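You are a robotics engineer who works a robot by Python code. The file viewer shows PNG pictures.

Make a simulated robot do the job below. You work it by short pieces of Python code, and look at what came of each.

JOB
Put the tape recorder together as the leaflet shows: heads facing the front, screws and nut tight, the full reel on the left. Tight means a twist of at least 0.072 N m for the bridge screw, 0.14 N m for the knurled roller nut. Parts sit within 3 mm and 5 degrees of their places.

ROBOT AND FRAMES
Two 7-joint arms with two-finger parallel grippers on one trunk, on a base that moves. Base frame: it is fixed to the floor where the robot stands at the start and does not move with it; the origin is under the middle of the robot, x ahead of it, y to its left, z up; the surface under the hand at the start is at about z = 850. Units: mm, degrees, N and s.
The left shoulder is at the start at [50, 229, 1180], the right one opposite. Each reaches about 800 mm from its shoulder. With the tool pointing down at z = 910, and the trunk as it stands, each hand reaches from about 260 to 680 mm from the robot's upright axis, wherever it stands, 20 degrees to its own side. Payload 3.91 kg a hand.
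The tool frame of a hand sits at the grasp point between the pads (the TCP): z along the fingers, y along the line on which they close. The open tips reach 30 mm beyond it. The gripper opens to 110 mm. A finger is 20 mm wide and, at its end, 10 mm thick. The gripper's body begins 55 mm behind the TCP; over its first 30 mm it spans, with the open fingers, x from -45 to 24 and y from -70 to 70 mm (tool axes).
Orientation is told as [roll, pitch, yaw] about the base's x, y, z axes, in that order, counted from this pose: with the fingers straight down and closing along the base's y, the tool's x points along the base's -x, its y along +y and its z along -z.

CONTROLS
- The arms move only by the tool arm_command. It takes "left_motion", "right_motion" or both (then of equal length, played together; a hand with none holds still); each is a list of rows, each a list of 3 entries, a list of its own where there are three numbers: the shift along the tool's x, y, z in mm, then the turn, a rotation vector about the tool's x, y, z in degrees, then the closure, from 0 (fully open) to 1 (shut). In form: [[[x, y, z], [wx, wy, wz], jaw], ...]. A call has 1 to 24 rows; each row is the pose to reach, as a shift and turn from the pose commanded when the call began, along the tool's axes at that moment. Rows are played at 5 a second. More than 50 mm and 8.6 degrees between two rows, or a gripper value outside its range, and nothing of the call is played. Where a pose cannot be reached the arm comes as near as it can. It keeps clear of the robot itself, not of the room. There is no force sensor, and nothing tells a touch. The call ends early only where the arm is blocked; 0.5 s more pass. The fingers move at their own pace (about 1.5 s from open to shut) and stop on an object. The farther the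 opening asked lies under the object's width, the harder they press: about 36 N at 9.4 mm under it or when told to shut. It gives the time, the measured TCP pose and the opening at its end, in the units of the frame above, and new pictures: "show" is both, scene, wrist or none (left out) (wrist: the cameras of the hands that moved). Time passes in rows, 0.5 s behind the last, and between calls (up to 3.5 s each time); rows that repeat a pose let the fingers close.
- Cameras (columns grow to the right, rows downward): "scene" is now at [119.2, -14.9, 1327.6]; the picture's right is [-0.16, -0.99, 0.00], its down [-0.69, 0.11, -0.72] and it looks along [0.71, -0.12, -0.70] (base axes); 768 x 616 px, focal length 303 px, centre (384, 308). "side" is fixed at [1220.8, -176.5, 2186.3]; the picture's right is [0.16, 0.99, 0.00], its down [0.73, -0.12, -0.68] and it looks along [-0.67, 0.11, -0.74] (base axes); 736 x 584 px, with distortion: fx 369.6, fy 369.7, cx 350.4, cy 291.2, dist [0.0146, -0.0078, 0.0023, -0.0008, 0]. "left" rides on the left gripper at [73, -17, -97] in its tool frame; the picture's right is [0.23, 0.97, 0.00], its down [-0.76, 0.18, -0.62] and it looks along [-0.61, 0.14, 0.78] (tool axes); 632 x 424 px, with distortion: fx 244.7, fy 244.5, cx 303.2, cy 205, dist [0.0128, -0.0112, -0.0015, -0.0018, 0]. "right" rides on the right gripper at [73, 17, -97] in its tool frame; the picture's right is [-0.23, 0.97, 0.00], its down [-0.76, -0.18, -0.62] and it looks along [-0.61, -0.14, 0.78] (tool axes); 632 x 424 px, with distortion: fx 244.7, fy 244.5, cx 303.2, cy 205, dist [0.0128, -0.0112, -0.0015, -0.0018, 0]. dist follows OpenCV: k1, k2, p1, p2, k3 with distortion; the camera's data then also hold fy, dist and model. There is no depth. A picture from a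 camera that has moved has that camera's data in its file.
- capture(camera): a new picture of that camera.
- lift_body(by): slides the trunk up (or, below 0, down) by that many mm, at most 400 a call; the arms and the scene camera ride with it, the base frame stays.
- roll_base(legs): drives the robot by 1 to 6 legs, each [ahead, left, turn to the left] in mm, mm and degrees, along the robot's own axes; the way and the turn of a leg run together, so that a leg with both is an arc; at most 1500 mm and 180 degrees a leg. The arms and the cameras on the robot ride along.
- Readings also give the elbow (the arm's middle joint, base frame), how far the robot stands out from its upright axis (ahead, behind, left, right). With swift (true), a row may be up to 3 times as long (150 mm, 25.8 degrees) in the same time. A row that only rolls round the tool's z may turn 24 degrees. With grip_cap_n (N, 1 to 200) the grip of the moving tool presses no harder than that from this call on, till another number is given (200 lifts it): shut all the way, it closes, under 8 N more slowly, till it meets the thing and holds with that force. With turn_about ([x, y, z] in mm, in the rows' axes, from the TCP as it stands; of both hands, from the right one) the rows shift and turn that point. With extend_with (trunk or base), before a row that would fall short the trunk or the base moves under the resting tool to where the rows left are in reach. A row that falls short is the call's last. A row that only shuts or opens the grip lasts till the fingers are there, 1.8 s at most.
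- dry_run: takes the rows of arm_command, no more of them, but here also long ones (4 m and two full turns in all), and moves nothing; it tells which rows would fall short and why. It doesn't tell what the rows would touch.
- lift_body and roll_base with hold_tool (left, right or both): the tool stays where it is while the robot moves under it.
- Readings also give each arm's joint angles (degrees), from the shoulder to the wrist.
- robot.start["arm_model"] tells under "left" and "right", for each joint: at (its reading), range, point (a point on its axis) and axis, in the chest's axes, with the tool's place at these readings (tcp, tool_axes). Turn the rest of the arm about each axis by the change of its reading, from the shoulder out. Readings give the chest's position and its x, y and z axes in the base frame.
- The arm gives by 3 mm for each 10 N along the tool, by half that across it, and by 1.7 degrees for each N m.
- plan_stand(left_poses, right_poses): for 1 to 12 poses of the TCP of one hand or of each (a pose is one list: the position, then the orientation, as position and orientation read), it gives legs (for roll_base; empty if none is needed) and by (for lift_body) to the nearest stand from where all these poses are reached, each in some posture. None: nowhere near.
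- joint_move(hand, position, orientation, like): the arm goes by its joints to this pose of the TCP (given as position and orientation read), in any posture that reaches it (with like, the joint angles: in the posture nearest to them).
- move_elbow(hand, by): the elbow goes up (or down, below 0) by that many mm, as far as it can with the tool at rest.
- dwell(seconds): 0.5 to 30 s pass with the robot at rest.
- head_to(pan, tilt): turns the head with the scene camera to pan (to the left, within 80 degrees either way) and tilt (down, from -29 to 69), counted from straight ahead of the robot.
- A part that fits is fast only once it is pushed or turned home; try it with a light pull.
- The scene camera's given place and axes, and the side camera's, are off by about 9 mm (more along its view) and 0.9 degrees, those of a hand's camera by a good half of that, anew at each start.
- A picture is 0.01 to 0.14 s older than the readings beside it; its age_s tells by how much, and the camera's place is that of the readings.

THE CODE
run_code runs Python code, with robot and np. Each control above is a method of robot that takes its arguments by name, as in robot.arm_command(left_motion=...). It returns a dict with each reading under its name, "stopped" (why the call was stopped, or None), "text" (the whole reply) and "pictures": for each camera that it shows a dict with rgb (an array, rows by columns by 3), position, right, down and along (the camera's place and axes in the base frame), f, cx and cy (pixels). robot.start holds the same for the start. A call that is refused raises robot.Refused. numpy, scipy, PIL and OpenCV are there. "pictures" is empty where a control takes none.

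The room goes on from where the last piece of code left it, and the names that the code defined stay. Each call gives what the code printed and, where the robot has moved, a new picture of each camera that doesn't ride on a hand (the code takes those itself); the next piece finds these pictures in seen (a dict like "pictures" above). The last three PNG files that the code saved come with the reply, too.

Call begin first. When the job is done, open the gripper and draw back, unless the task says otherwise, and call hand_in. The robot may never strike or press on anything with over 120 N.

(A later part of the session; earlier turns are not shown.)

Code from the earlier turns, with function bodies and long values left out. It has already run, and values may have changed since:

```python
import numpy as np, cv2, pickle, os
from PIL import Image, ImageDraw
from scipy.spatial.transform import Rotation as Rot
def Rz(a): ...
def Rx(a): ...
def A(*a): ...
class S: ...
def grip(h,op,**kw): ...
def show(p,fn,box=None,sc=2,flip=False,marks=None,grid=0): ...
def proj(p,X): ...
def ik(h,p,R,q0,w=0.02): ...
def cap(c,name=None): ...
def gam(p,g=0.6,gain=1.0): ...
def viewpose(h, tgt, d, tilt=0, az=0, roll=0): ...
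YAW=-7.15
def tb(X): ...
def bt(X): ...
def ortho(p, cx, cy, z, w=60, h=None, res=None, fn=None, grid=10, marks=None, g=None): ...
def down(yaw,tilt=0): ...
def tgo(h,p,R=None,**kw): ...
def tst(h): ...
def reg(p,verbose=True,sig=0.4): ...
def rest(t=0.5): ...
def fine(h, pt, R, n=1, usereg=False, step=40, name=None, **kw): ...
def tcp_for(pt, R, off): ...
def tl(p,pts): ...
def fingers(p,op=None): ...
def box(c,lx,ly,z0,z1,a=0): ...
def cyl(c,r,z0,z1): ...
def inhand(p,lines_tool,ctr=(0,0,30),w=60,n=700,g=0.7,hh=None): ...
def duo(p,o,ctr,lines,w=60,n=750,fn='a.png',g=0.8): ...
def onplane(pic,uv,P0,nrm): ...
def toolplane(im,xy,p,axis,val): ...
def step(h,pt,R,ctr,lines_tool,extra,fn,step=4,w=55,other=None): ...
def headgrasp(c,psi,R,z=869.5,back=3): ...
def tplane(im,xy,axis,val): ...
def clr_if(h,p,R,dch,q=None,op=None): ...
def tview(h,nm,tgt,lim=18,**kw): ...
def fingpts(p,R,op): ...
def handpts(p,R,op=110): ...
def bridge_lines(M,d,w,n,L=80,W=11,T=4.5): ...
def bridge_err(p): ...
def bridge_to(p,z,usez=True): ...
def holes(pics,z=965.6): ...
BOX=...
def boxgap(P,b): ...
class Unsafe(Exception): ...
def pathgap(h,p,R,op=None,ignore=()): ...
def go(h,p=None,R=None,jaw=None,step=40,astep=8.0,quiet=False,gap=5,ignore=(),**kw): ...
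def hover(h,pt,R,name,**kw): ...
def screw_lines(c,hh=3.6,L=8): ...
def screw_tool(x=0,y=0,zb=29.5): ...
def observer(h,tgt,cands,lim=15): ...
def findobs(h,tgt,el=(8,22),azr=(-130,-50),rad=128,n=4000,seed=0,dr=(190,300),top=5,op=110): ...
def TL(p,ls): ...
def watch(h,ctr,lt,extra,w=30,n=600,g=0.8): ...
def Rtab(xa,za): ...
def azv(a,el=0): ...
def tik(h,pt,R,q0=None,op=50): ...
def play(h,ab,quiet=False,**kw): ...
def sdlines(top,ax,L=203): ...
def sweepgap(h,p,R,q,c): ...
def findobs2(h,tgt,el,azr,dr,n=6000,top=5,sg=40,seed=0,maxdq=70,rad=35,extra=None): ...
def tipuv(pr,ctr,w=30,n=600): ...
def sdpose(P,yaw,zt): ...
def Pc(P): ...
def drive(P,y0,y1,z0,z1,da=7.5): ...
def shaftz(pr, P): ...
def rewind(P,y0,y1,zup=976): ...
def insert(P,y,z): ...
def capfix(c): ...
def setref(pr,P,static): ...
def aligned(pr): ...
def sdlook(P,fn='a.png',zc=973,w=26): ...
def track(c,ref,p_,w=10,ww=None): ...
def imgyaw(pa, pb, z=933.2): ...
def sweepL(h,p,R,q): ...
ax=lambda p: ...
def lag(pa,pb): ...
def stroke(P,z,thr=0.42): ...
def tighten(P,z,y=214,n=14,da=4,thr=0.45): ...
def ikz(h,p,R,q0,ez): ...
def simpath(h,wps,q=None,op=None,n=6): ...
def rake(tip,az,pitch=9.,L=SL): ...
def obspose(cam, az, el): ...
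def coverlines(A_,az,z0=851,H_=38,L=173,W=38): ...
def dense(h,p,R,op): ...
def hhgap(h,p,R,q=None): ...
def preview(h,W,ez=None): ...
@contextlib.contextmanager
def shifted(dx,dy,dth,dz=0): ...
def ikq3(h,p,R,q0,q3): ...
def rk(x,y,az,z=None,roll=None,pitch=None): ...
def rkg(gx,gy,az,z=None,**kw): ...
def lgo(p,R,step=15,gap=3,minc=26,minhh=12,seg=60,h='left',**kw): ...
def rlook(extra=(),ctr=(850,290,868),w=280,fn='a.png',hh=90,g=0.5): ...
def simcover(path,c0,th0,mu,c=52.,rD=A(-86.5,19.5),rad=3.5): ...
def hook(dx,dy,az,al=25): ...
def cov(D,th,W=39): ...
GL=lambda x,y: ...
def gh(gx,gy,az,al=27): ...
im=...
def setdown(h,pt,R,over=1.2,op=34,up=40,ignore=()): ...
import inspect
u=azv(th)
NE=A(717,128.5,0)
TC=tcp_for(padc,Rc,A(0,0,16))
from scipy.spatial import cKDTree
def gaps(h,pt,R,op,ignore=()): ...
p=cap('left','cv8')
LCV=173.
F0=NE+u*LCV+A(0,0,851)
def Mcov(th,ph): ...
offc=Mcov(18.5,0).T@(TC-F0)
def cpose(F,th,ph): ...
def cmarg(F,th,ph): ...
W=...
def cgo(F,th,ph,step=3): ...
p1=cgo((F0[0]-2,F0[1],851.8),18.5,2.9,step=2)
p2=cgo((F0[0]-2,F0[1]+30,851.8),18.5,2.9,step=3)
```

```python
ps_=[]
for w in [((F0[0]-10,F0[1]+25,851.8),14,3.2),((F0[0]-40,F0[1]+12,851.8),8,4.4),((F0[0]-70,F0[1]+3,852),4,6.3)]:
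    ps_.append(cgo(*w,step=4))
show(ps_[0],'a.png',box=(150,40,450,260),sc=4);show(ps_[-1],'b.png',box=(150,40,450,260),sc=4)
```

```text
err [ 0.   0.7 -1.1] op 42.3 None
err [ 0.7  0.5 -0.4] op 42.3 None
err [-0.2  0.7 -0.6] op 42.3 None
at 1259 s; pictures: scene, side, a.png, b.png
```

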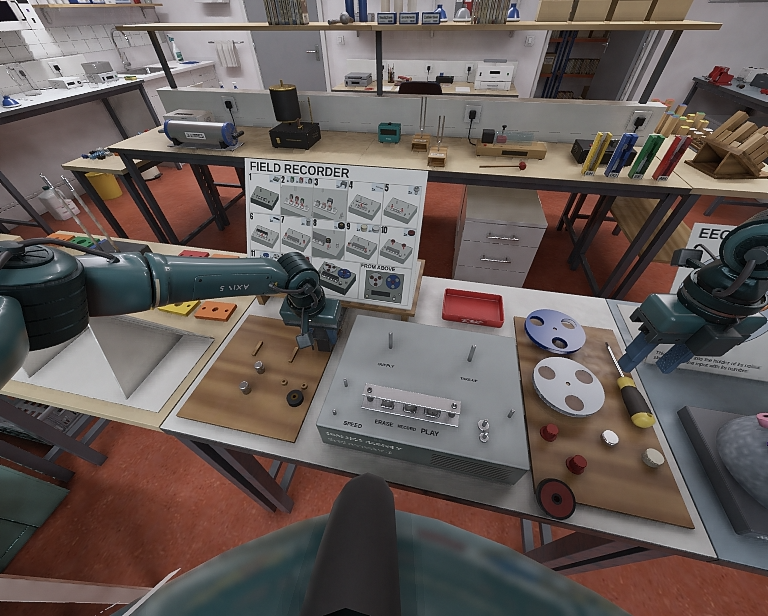

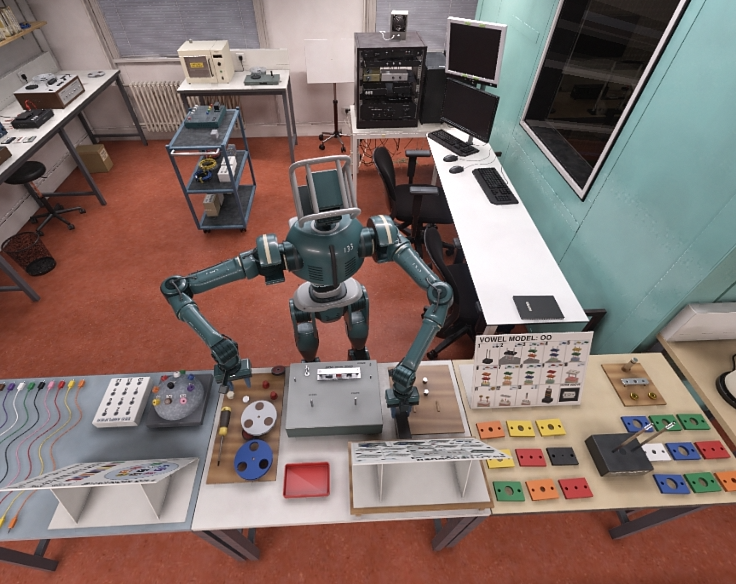

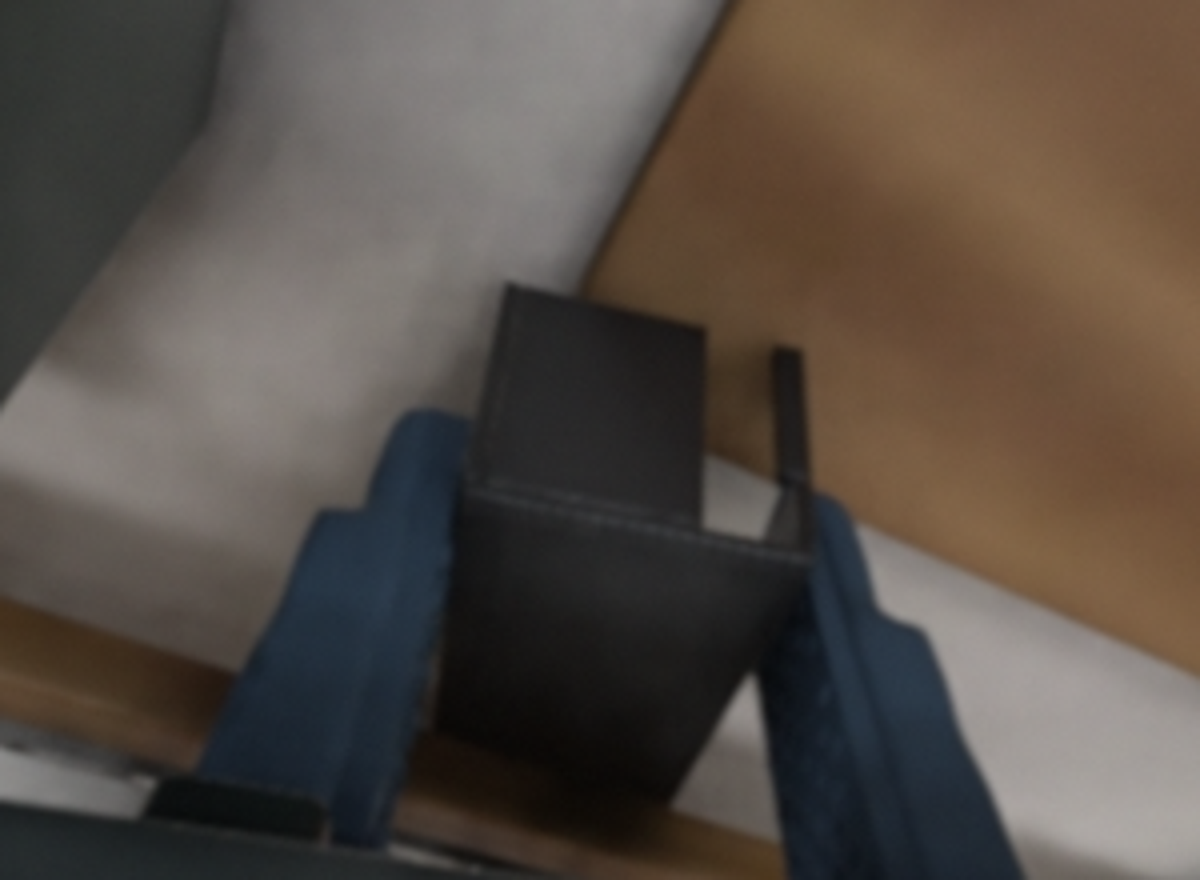

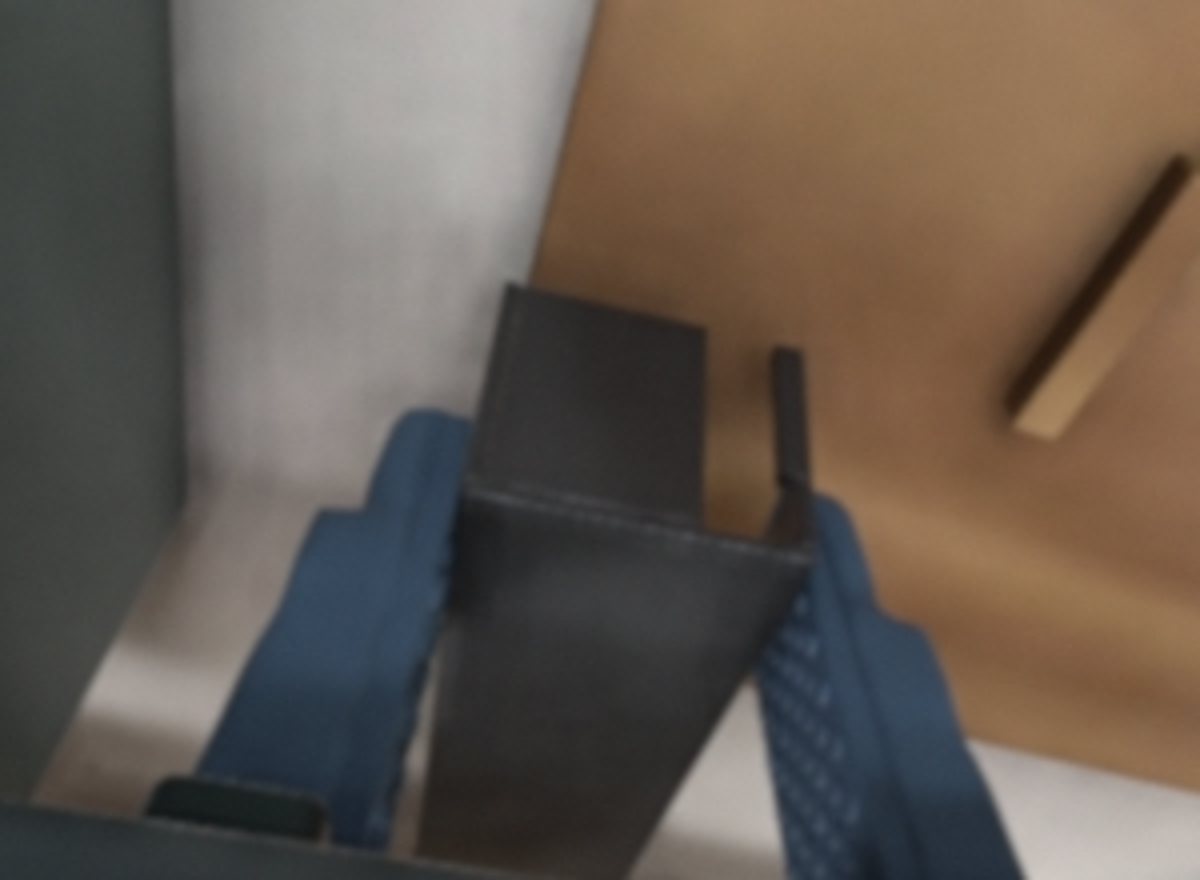

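```python
ps_=[]
for w in [((F0[0]-95,F0[1],852),2,9),((F0[0]-120,F0[1]-3,853),0,12),((F0[0]-138,F0[1]-3,857),0,13),((F0[0]-152,F0[1]-3,860),0,12)]:
    print(cmarg(*w));ps_.append(cgo(*w,step=4))
show(ps_[-1],'a.png',sc=2)
ps=cap('side');show(ps,'b.png',box=(330,340,490,480),sc=6)
```

```text
(np.float64(3.3), np.float64(3.5), np.float64(49.4), array([615., 177., 879.]))
err [ 0.6  0.7 -0.4] op 42.3 None
(np.float64(6.0), np.float64(2.6), np.float64(52.4), array([592., 180., 889.]))
err [ 0.7  0.8 -0. ] op 42.3 None
(99, np.float64(3.2), np.float64(52.4), array([574., 180., 896.]))
err [0.2 0.6 0.2] op 42.3 None
(99, np.float64(3.0), np.float64(52.4), array([560., 180., 896.]))
err [-0.1  0.7  0.7] op 42.3 None
at 1266 s; pictures: scene, side, a.png, b.png
```

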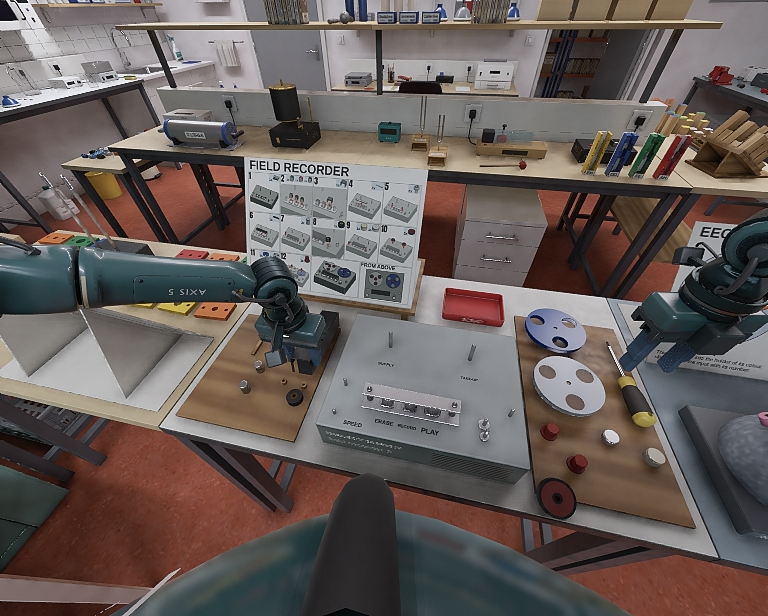

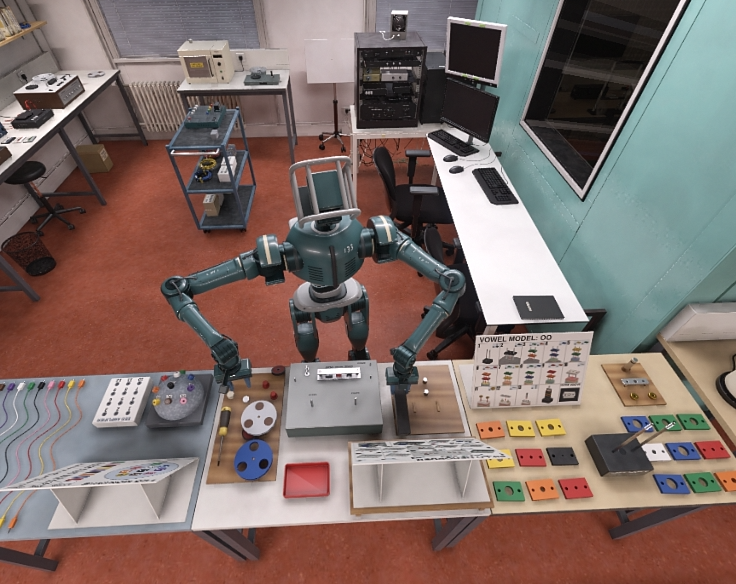

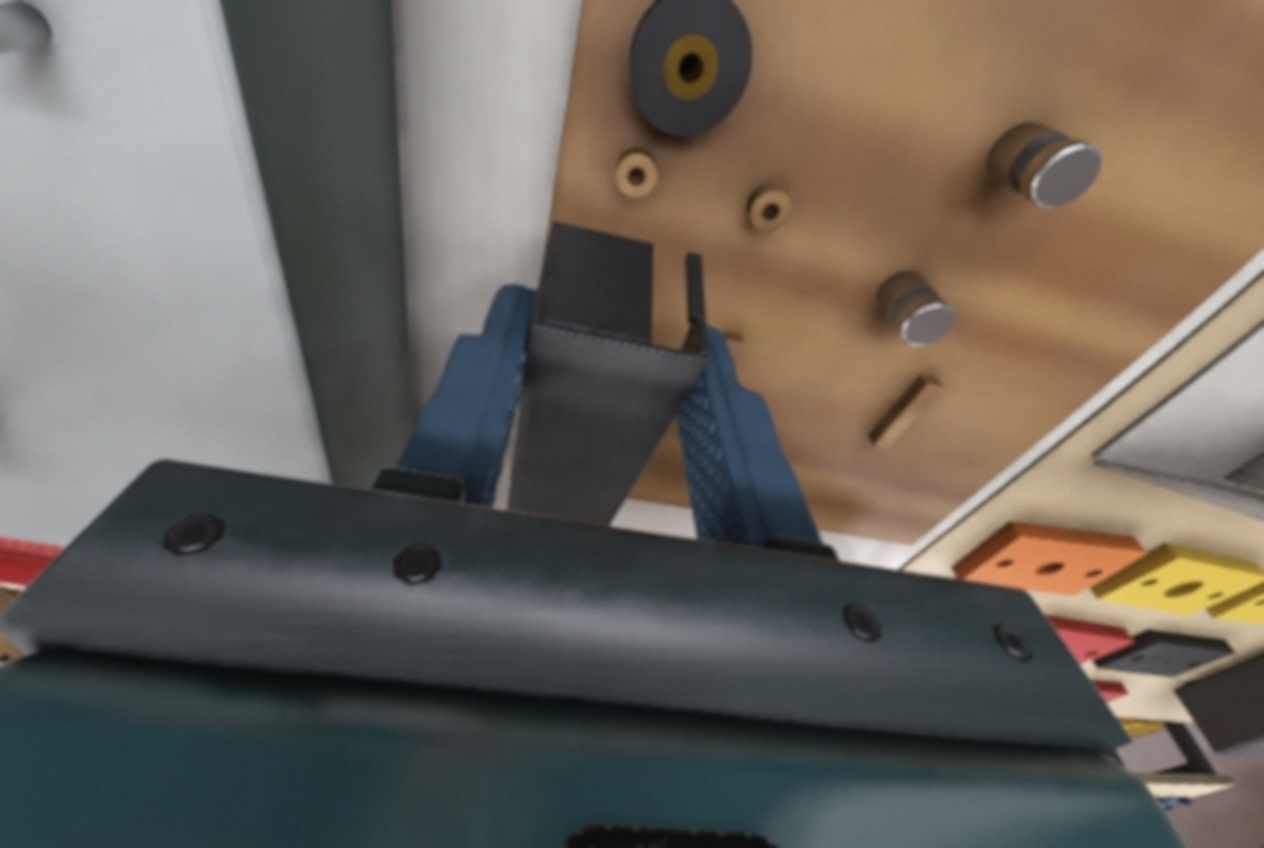

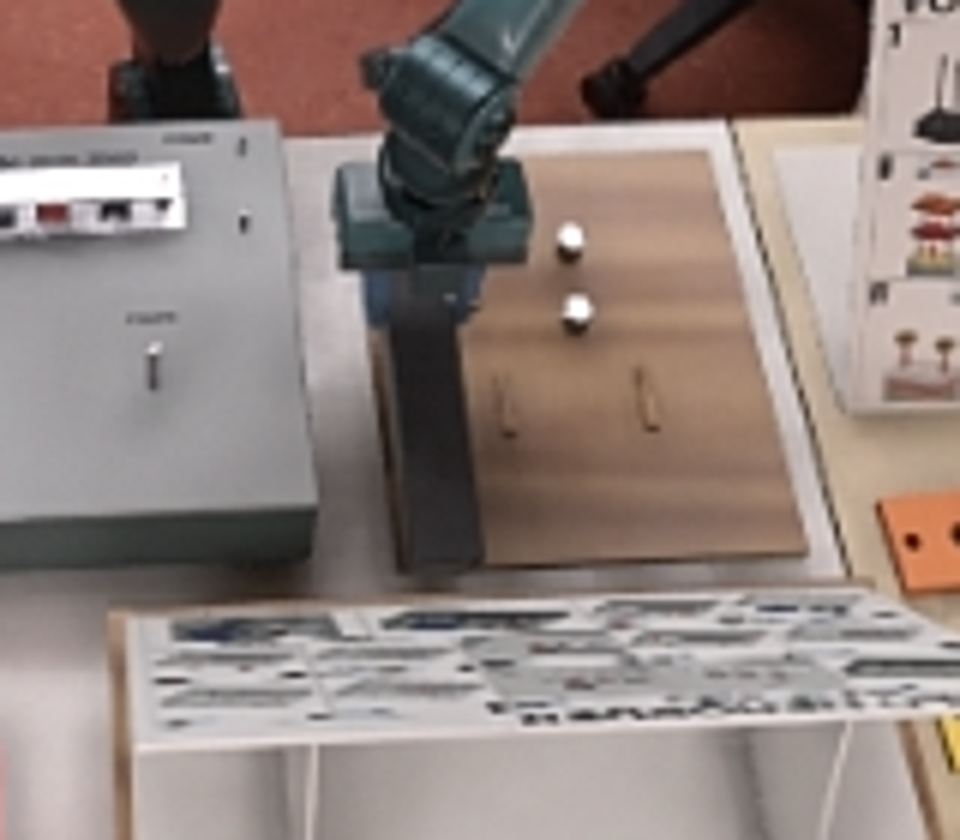

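```python
del BOX['cover']
p=cgo((F0[0]-155,F0[1]-3,900),0,8,step=8)
pt,R=cpose((715,180,1010),0,0);lgo(bt(pt),R,step=15);rest();tst('left')
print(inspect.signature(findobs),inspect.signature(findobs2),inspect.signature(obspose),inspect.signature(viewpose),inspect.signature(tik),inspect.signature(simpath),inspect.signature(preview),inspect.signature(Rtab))
Rb=R.copy()
RY=Rz(YAW)
def Rt(Rb): return RY.T@Rb   # base->table rotation
def Rbase(Rt_): return RY@Rt_
for roll in (-50,-65,-80):
    Rr=Rbase(Rx(roll)@Rt(down(0,16)))
    for pt in [(520,20,1080),(520,60,1100),(540,0,1060)]:
        print(roll,pt,np.round(tb(Rr[:,2]),2),simpath('left',[(bt(A(*pt)),Rr)]))
```

```text
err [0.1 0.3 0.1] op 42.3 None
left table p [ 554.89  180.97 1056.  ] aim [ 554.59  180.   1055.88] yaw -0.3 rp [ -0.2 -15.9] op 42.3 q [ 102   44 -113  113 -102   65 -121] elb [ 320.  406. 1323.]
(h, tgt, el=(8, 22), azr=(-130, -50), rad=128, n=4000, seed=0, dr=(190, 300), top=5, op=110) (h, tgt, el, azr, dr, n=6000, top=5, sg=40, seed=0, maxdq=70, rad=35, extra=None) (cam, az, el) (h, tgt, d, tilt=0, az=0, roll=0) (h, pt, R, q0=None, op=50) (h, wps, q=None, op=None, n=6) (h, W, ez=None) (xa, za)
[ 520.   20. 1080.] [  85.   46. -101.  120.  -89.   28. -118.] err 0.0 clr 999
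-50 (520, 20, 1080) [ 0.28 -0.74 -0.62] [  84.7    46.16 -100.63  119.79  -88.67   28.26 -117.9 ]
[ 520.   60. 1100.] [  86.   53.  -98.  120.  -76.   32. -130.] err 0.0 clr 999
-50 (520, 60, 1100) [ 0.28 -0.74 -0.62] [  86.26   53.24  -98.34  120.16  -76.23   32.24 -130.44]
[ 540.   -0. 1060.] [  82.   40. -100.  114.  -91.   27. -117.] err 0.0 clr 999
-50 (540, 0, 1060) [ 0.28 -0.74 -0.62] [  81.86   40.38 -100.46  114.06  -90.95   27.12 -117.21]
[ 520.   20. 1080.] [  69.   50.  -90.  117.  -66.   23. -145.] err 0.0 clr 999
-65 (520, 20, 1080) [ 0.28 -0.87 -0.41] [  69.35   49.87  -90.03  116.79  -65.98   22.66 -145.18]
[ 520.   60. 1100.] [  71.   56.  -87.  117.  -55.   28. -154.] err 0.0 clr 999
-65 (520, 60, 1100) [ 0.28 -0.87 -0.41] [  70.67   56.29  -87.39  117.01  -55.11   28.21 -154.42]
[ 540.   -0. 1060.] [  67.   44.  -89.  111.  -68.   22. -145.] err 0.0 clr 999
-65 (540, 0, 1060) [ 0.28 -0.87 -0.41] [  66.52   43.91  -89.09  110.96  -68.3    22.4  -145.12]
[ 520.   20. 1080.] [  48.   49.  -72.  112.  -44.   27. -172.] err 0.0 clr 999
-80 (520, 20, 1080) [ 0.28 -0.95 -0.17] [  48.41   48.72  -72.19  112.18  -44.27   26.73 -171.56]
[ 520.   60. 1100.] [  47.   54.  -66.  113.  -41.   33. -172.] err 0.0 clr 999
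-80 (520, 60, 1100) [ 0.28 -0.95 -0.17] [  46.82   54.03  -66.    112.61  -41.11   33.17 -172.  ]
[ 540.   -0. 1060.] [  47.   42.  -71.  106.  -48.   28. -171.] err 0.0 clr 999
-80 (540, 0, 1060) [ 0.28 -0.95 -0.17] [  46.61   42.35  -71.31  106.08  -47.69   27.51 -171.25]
at 1271 s; pictures: scene, side
```

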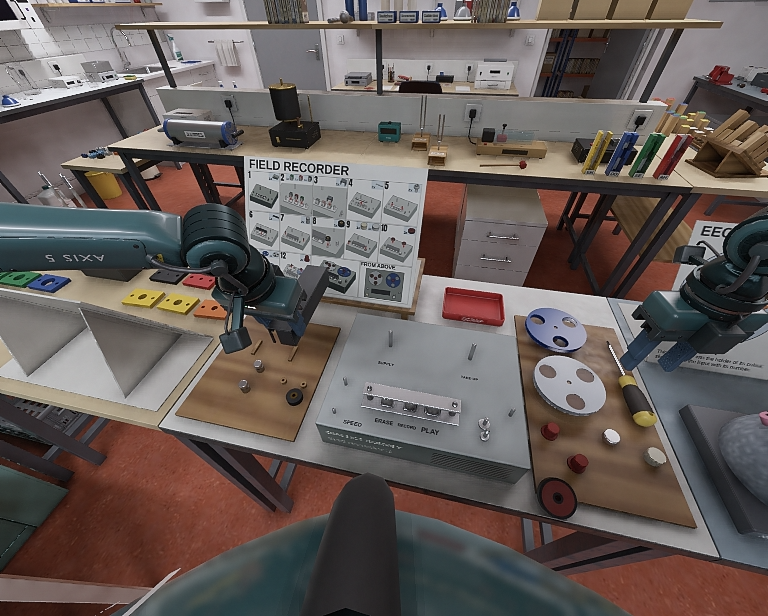

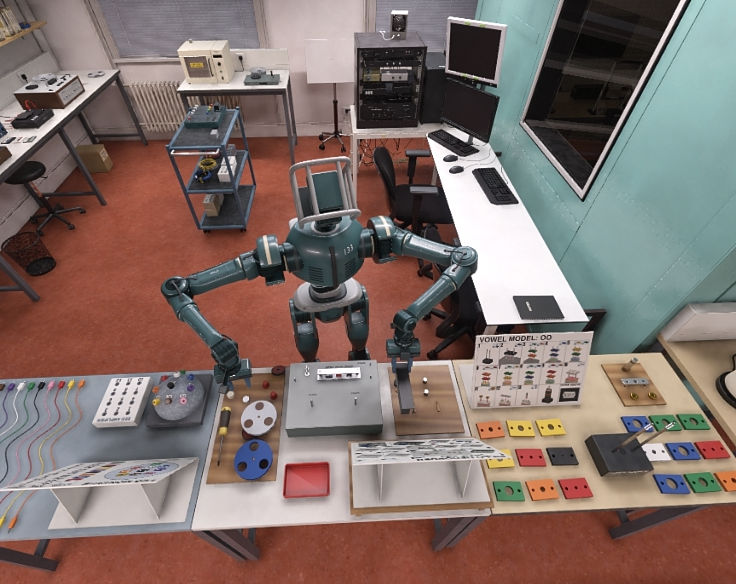

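```python
Rr=Rbase(Rx(-65)@Rt(down(0,16)))
lgo(bt(A(530,120,1100)),down(0,16),step=20)
lgo(bt(A(520,20,1120)),Rr,step=15);rest();tst('left')
def covframe(pt,R):
    # table-frame rotation and far-end origin of the held cover
    M=Rt(R)@Rt(down(0,16)).T
    return M,pt-M@offc
M,F=covframe(tb(S.cp['left']),S.cR['left']);cc=F+M@A(-LCV/2,0,19);print(cc,M)
cands=findobs2('right',cc,(-15,10),(-110,-70),(170,230),top=5)
print(cands)
```

```text
left table p [ 520.63   21.06 1120.7 ] aim [ 520.   20. 1120.] yaw 14.8 rp [-66.   -6.8] op 42.3 q [  75   51  -89  120  -66   25 -139] elb [ 285.  423. 1229.]
[ 593.91   -4.36 1108.64] [[ 1.   -0.   -0.  ]
 [-0.    0.42  0.91]
 [-0.   -0.91  0.42]]
[]
at 1277 s; pictures: scene, side
```

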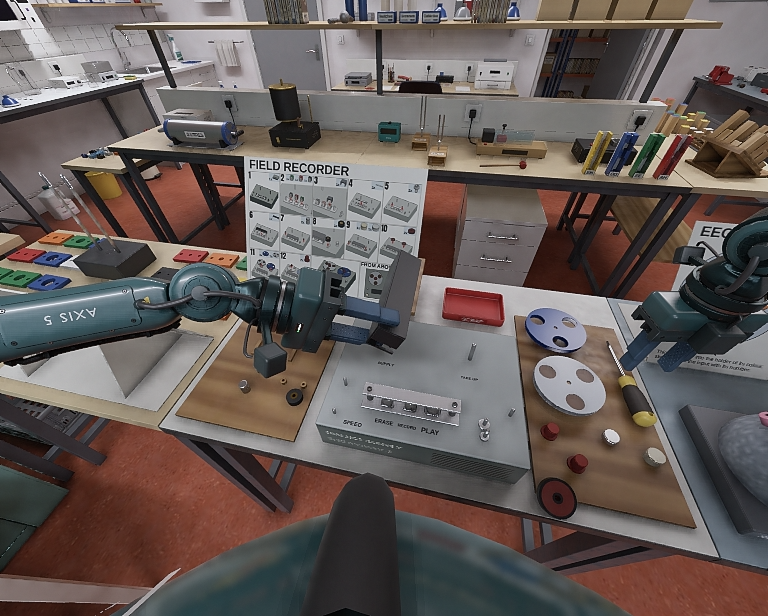

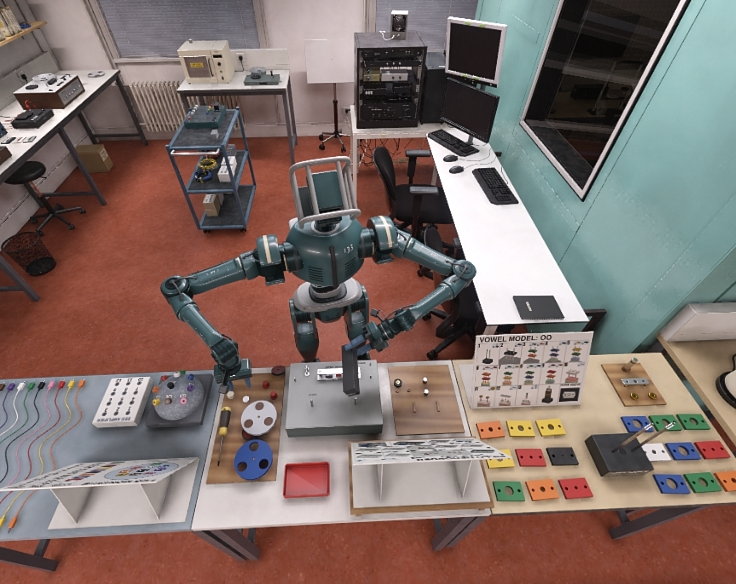

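```python
CAMT={'left':(A(73,-17,-97),np.column_stack([A(0.23,0.97,0),A(-0.76,0.18,-0.62),A(-0.61,0.14,0.78)])),'right':(A(73,17,-97),np.column_stack([A(-0.23,0.97,0),A(-0.76,-0.18,-0.62),A(-0.61,-0.14,0.78)]))}
def orth(M):
    U,_,V=np.linalg.svd(M);return U@V
def looks(h,tgt,azr,elr,dr,extra=None,minex=20,n=1500,top=5,seed=0,op=110,mingap=15,minhh=25,ur=(-0.5,0.5),vr=(-0.62,-0.25),maxdq=100):
    rg=np.random.default_rng(seed);out=[];c0,C=CAMT[h];C=orth(C);T=cKDTree(extra) if extra is not None else None
    for i in range(n):
        az,el,d=rg.uniform(*azr),rg.uniform(*elr),rg.uniform(*dr)
        v=azv(az,el);cam=tgt+v*d
        dc=C@A(rg.uniform(*ur),rg.uniform(*vr),1);dc/=np.linalg.norm(dc)
        R0=Rot.align_vectors([-v],[dc])[0].as_matrix();Rtb=Rot.from_rotvec(v*rg.uniform(0,2*np.pi)).as_matrix()@R0
        pt=cam-Rtb@c0;R=Rbase(Rtb)
        if Rtb[2,2]>0.15: continue
        if Rtb[1,2]*(1 if h=='right' else -1)<-0.35 or Rtb[0,2]<-0.4: continue
        g=gaps(h,pt,R,op)
        if g and min(g.values())<mingap: continue
        if T is not None and T.query(np.array([tb(x) for x in handpts(bt(pt),R,op)]))[0].min()<minex: continue
        q,e=ik(h,bt(pt),R,S.q[h]);dq=np.abs(q-S.q[h]).max()
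        if e>0.5 or dq>maxdq: continue
        hh=hhgap(h,bt(pt),R,q)
        if hh<minhh: continue
        out.append((d+0.6*dq,pt,R,q,(round(az),round(el),round(d),round(dq),round(hh))))
    out.sort(key=lambda x:x[0])
    for o in out[:top]: print(np.round(o[1]),np.round(tb(o[2][:,2]),2),np.round(tb(o[2][:,0]),2),np.round(o[3]),o[4])
    return out[:top]
def covpts(M,F): return np.array([F+M@A(x,y,z) for x in np.arange(-LCV,1,8.6) for y in(-21,0,21) for z in(0,19,38)])
import time;t=time.time()
cands=looks('right',cc,(-105,-75),(-18,-5),(140,220),extra=covpts(M,F),n=1200);print(time.time()-t)
```

```text
[ 553.  -63. 1129.] [-0.26  0.97  0.01] [ 0.8   0.22 -0.55] [ 47.  55. -64. 106. -21.  45.  28.] (-76, -14, 146, 71, 25)
[ 570.  -59. 1171.] [-0.32  0.95  0.04] [-0.05  0.02 -1.  ] [ 65.  54. -79. 102.  -7.  49.  82.] (-95, -5, 151, 85, 33)
[ 575.  -67. 1130.] [0.07 1.   0.02] [ 0.91 -0.06 -0.41] [ 30.  55. -47. 115. -36.  26.  29.] (-78, -9, 168, 60, 35)
[ 621.  -64. 1158.] [-0.13  0.99  0.06] [ 0.01  0.06 -1.  ] [ 59.  54. -73.  98.  -8.  43.  77.] (-81, -11, 158, 85, 52)
[ 562.  -77. 1134.] [-0.21  0.97  0.11] [ 0.72  0.23 -0.66] [ 44.  56. -63. 105. -13.  47.  28.] (-79, -16, 161, 80, 35)
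27.376646757125854
at 1277 s; pictures: none, as the robot has not moved
```

```python
_,pt,R,q,_=cands[3]
print(simpath('right',[(bt(pt+A(0,-120,0)),R),(bt(pt),R)]))
lgo(bt(pt+A(0,-120,0)),R,step=25,h='right',jaw=0.0)
lgo(bt(pt),R,step=20,h='right');rest();tst('right')
p=cap('right','cv_in');show(p,'a.png',sc=2)
pl=cap('left','cv_inL')
im=gam(p['rgb'],0.55) if True else None
from PIL import Image
Image.fromarray(np.asarray(im).astype(np.uint8)).crop((100,0,560,220)).resize((1380,660),Image.BICUBIC).save('b.png')
```

```text
[ 621. -184. 1158.] [ 69.  70. -88.  96.   5.  60.  67.] err 0.0 clr 999
[ 621.  -64. 1158.] [ 70.  55. -88.  98.   5.  43.  67.] err 0.0 clr 999
[ 70.1   54.66 -87.89  97.84   5.28  42.96  66.84]
right table p [ 620.16  -63.   1159.5 ] aim [ 621.12  -63.79 1157.98] yaw -102.7 rp [-159.9  -86.6] op 109.9 q [ 69  55 -86  98   3  43  68] elb [ 469. -486. 1212.]
Traceback (most recent call last):
  File "code208", line 7, in <module>
    im=gam(p['rgb'],0.55) if True else None
       ~~~^^^^^^^^^^^^^^^
ValueError: dictionary update sequence element #0 has length 632; 2 is required
at 1287 s; pictures: scene, side, a.png
```

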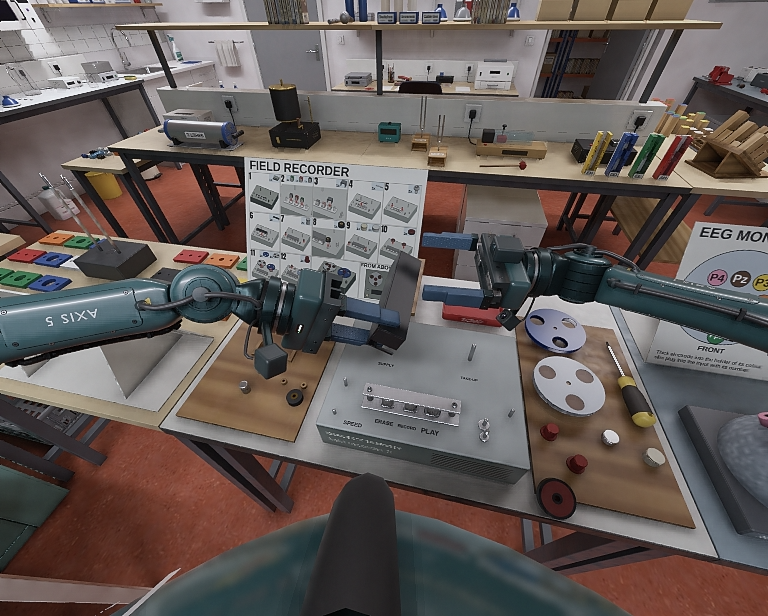

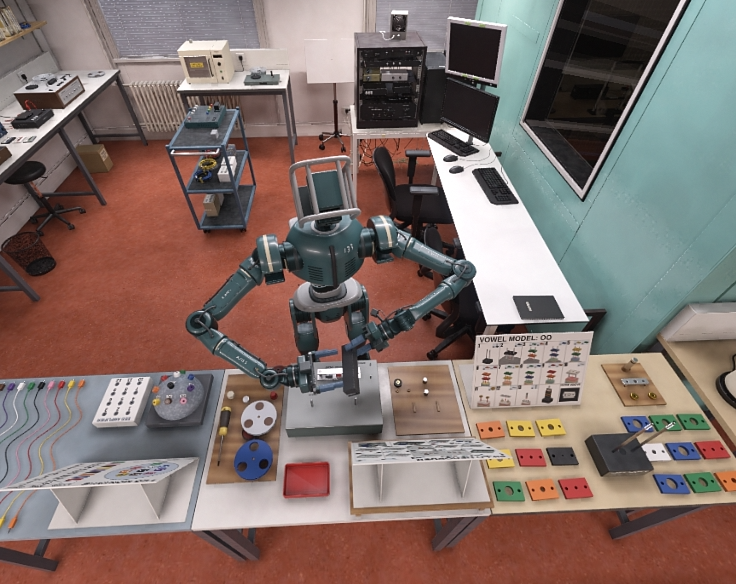

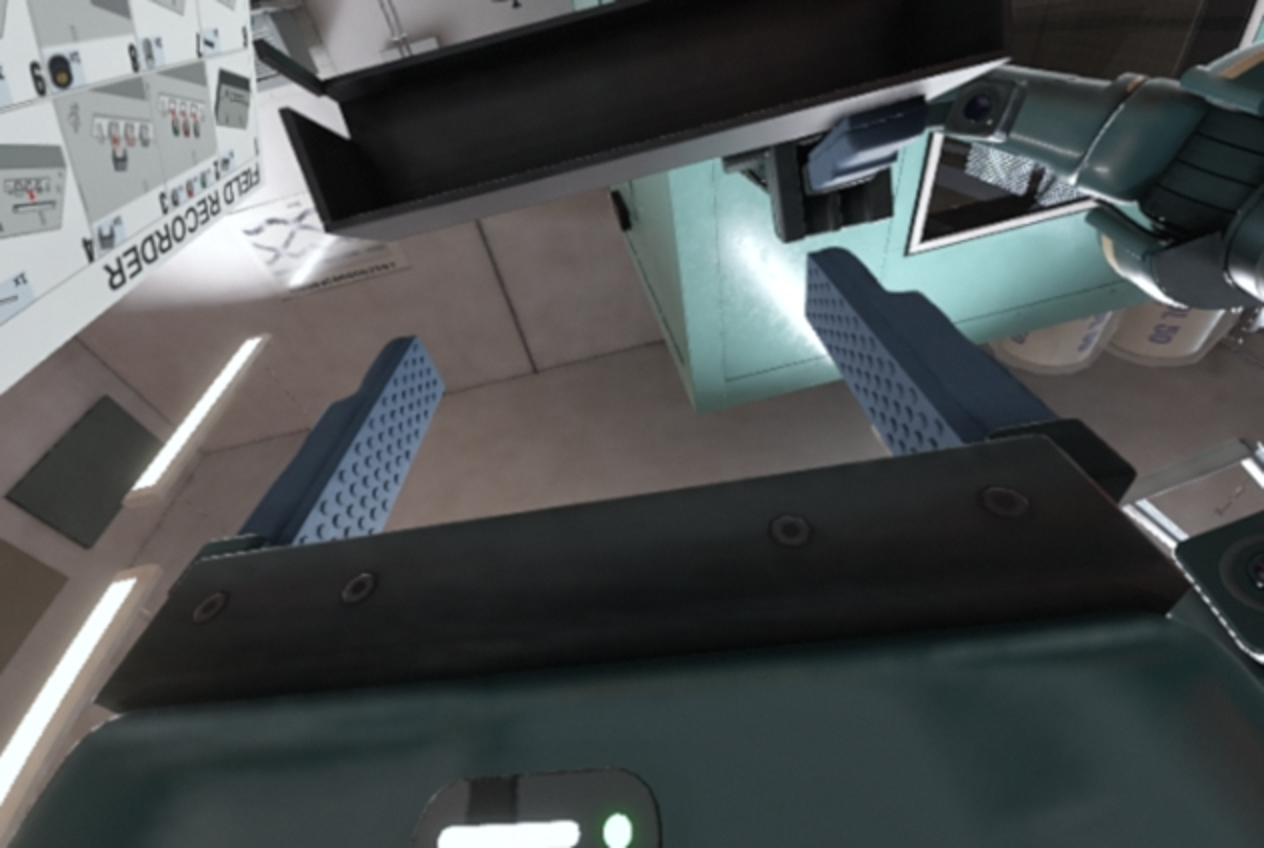

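```python
def covlines(M,F,L=LCV,W=42.4,H=38):
    c=lambda x,y,z:F+M@A(x,y,z)
    w=W/2
    return [np.array([c(0,-w,z),c(0,w,z),c(-L,w,z),c(-L,-w,z),c(0,-w,z)]) for z in(0,H)]+[np.array([c(x,y,0),c(x,y,H)]) for x in(0,-L) for y in(-w,w)]
from PIL import ImageDraw
def draw(p,lines,box,sc=4,g=1.0,fn=None,grid=0):
    im=Image.fromarray((255*(p['rgb']/255.)**g).astype(np.uint8)).crop(box);im=im.resize((int(im.width*sc),int(im.height*sc)),Image.BICUBIC);d=ImageDraw.Draw(im)
    for l in lines or []:
        l=np.array(l,float)
        if len(l)>1: l=np.vstack([np.linspace(l[i],l[i+1],6) for i in range(len(l)-1)])
        uv=np.array([proj(p,bt(x)) for x in l]).reshape(-1,2);xy=[((a+0.5-box[0])*sc,(b+0.5-box[1])*sc) for a,b in uv]
        if len(xy)>1: d.line(xy,fill=(255,0,255))
        else: d.ellipse([xy[0][0]-2,xy[0][1]-2,xy[0][0]+2,xy[0][1]+2],outline=(0,255,0))
    if grid:
        for a in range((box[0]//grid+1)*grid,box[2],grid): x=(a+0.5-box[0])*sc;d.line([(x,0),(x,8)],fill=(255,255,0));d.text((x+2,8),str(a),fill=(255,255,0))
        for a in range((box[1]//grid+1)*grid,box[3],grid): y=(a+0.5-box[1])*sc;d.line([(0,y),(8,y)],fill=(255,255,0));d.text((10,y-5),str(a),fill=(255,255,0))
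    if fn: im.save(fn)
    return im
R=S.cR['right'].copy();pt=tb(S.cp['right'])
lgo(bt(pt+A(-10,-15,-35)),R,step=15,h='right');rest();pa=cap('right','cv_in2');pl=cap('left')
M,F=covframe(tb(pl['tp']),pl['tR'])
print(proj(pa,bt(F)))
draw(pa,covlines(M,F),(100,0,560,220),sc=3,g=0.5,fn='a.png',grid=20)
lgo(bt(pt+A(-10,-25,10)),R,step=15,h='right');rest();pb=cap('right','cv_in3')
draw(pb,covlines(M,F),(100,0,560,220),sc=3,g=0.5,fn='b.png',grid=20)
```

```text
[174.65 133.6 ]
at 1290 s; pictures: scene, side, a.png, b.png
```

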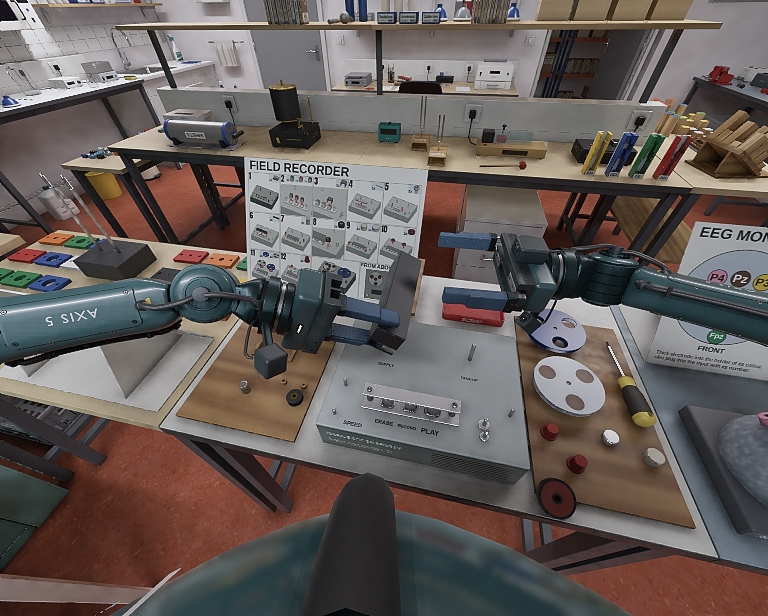

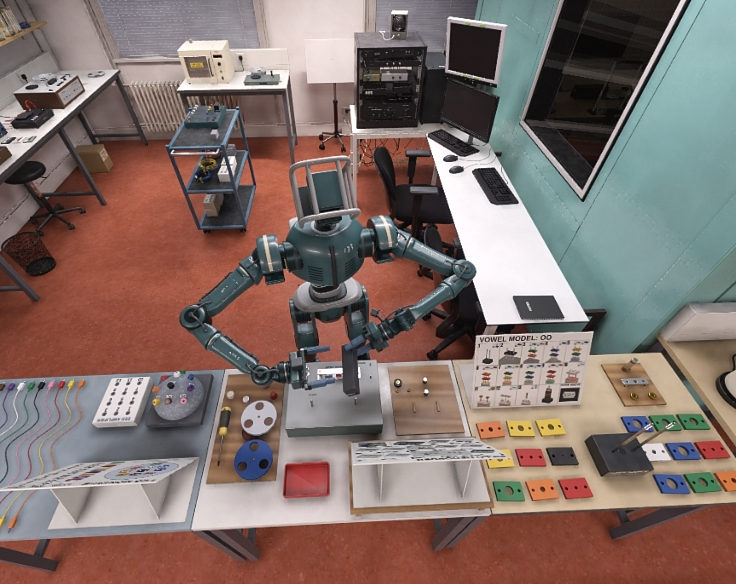

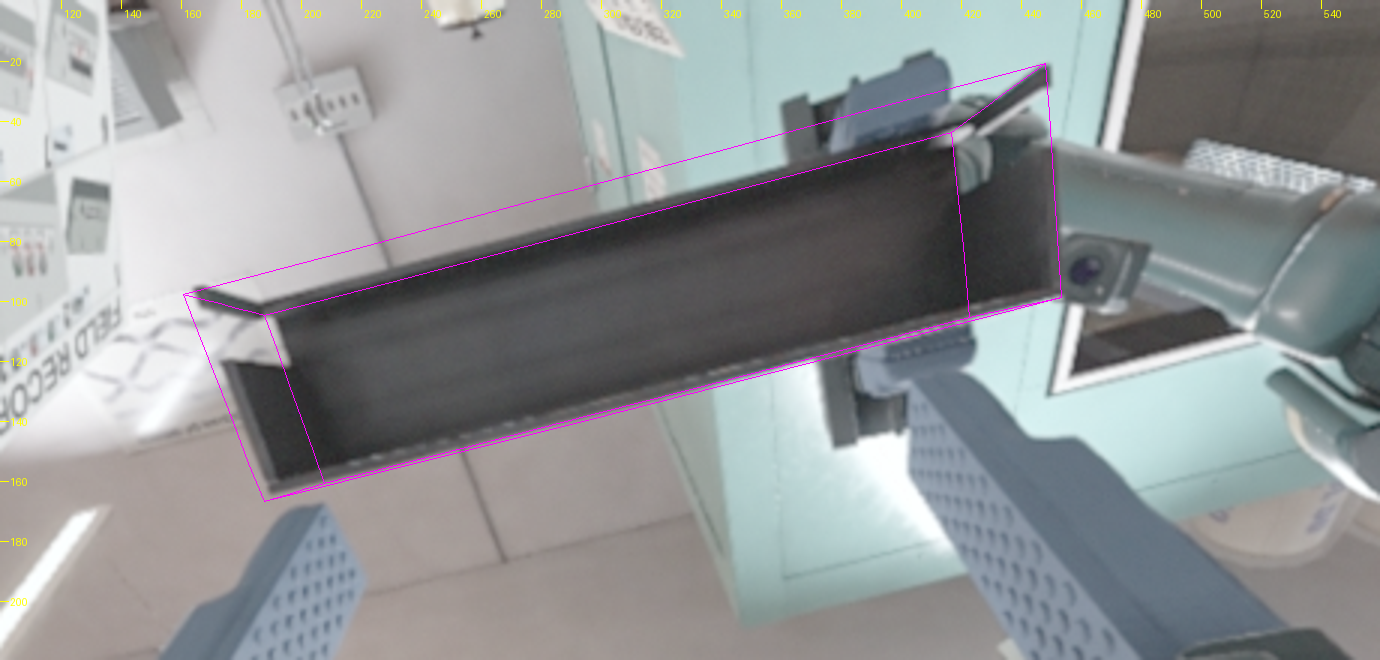

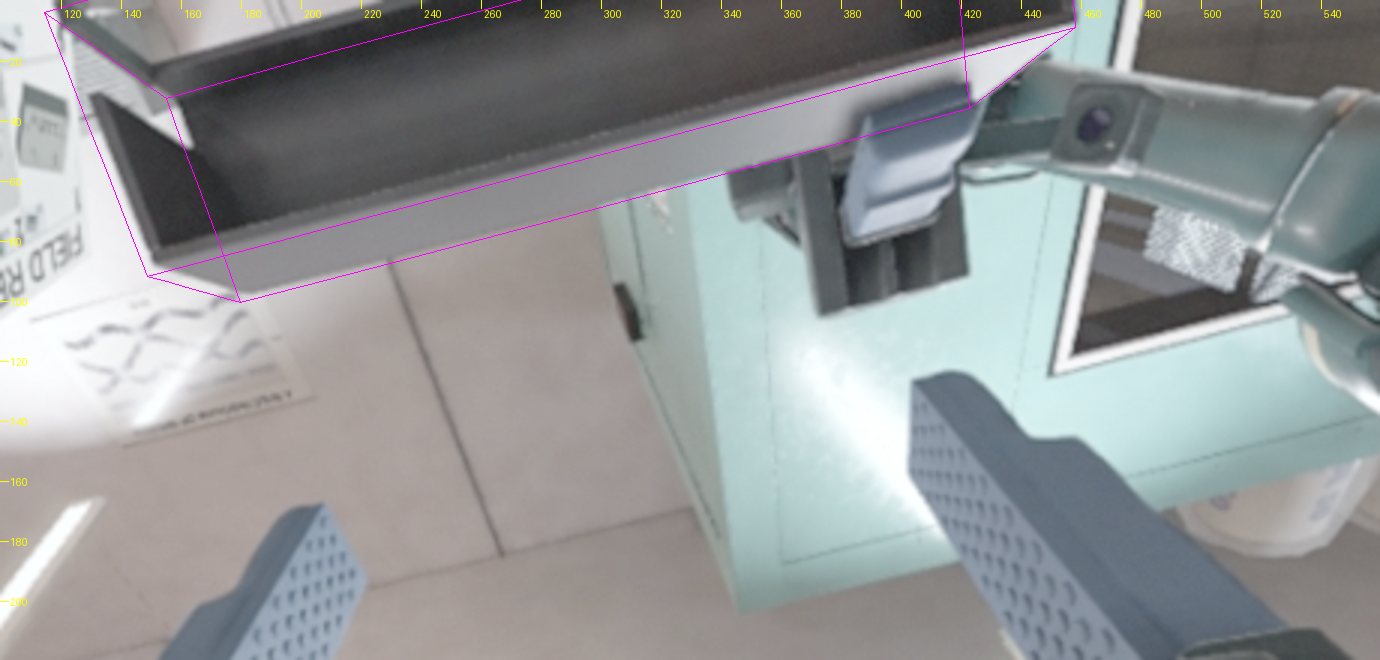

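```python
lgo(bt(pt+A(-10,-110,10)),R,step=25,h='right')
lgo(bt(A(540,170,1090)),down(0,16),step=20);rest()
lgo(bt(A(590,-200,1080)),down(-170),step=25,h='right');rest();tst('right');tst('left')
print([k for k in S.pics])
```

```text
right table p [ 588.82 -199.56 1079.1 ] aim [ 590. -200. 1080.] yaw -169.9 rp [-0.3  0.1] op 109.9 q [  99   54 -103  114  -87   82   63] elb [ 483. -480. 1309.]
left table p [ 540.69  171.23 1089.  ] aim [ 540.  170. 1090.] yaw 0.0 rp [  0.  -15.9] op 42.3 q [ 105   45 -109  117  -99   70 -119] elb [ 311.  410. 1334.]
['sc0', 'sd0', 'leaf0', 'L00', 'L01', 'L02', 'L03', 'L04', 'L14', 'L13', 'L12', 'L11', 'L10', 'L258', 'L2137', 'L2236', 'L2356', 'sv1', 'sv2', 'sd1', 'CL0', 'CL1', 'CL2', 'CL3', 'CL4', 'CL5', 'CL6', 'CL7', 'CL8', 'CL9', 'CL10', 'CL11', 'CL12', 'CL13', 'CL14', 'CR0', 'CR1', 'CR2', 'CR3', 'CR4', 'CR5', 'CR6', 'CR7', 'CR8', 'CR9', 'CR10', 'CR11', 'CR12', 'CR13', 'CR14', 'rb1', 'rb2', 'rb3', 'dk1', 'dk2', 'dk3', 'lb1', 'lb2', 'under1', 'under2', 'under3', 'hd1', 'hd2', 'scL', 'sd2', 'dk4', 'dk5', 'dk6', 'dk7', 'dk8', 'sh1', 'br1', 'br2', 'bh1', 'sc1', 'sc2', 'bh2', 'rs1', 'rs2', 'rs3', 'sd_a', 'sd_c', 'sd_now', 'sd_h', 'sd_g0', 'sd_g1', 'sd_l1', 'sd_r', 'sd_l', 'sd_r2', 'sd_r3', 'sd_l2', 'sd_r4', 'sd_l3', 'sd_l4', 't0', 'o0', 'ho2', 'ho2r', 'ho2c', 'ho3', 'ho4', 'ho5', 'ho6', 'u4', 'u5', 'b4L', 'b4R', 'u6', 'leg1', 'leg2', 'leg3', 'ho7', 'sd_back', 'cv1', 'cv2', 'parked', 'cv3', 'cv4', 'cv5', 'cv6', 'cv7', 'cv8', 'cv_in', 'cv_inL', 'cv_in2', 'cv_in3']
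at 1304 s; pictures: scene, side
```

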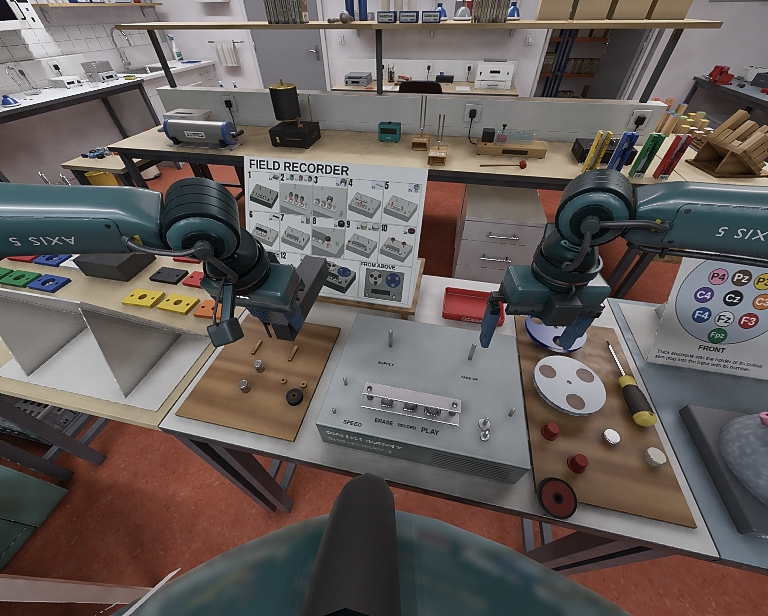

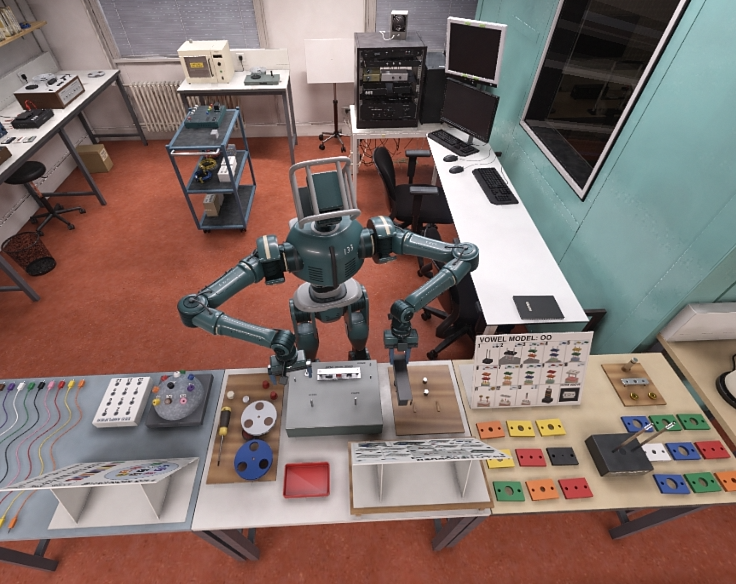

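```python
def campose(h,cam,R):
    return A(*cam)-Rt(R)@CAMT[h][0]
R=down(-180,-14);print(tb(R[:,2]))
R2=down(-180,14);print(tb(R2[:,2]))
for RR in (R,R2):
  for cam in [(515,-127,1100),(515,-42,1100),(515,42,1100)]:
    pt=campose('right',cam,RR);q,e=ik('right',bt(pt),RR,S.q['right']);print(np.round(pt),np.round(q),round(e,1),gaps('right',pt,RR,110),round(hhgap('right',bt(pt),RR,q)))
```

```text
[ 0.24 -0.   -0.97]
[-0.24  0.   -0.97]
[ 468. -110.  988.] [  80.   34. -106.  133. -124.   86.  116.] 0.0 {'deck': 23.4, 'bridge': 18.4, 'capst': 0.0} 147
[468. -25. 988.] [  81.   17. -104.  120. -118.   86.  120.] 0.0 {'deck': 23.4, 'bridge': 18.4} 73
[468.  59. 988.] [  83.    1. -104.  103. -113.   84.  118.] 0.0 {'deck': 23.4, 'bridge': 18.4} 21
[ 421. -110. 1024.] [  89.   36. -105.  128.  -87.   75.  103.] 0.0 {} 141
[ 421.  -25. 1024.] [  88.   20. -102.  116.  -84.   75.  106.] 0.0 {} 62
[ 421.   59. 1024.] [  87.    5. -101.  100.  -81.   76.  105.] 0.0 {} -2
at 1304 s; pictures: none, as the robot has not moved
```

```python
lgo(bt(A(540,215,1090)),down(0,16),step=20);rest()
RR=down(-180,-14)
for i,cam in enumerate([(515,-128,1120),(515,-42,1115),(515,42,1115)]):
    pt=campose('right',cam,RR);lgo(bt(pt),RR,step=20,h='right');rest();p=cap('right',f'pl{i}')
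    try: print(reg(p))
    except Exception as e: print('reg',e)
ortho(S.pics['pl0'],515,-135,937,w=100,res=0.1,fn='a.png')
ortho(S.pics['pl2'],515,45,937,w=100,res=0.1,fn='b.png')
show(S.pics['pl1'],'c.png',sc=2)
```

```text
reg campose() missing 2 required positional arguments: 'cam' and 'R'
reg campose() missing 2 required positional arguments: 'cam' and 'R'
reg campose() missing 2 required positional arguments: 'cam' and 'R'
Traceback (most recent call last):
  File "code212", line 7, in <module>
    ortho(S.pics['pl0'],515,-135,937,w=100,res=0.1,fn='a.png')
    ~~~~~^^^^^^^^^^^^^^^^^^^^^^^^^^^^^^^^^^^^^^^^^^^^^^^^^^^^^
TypeError: campose() missing 2 required positional arguments: 'cam' and 'R'
at 1315 s; pictures: scene, side
```

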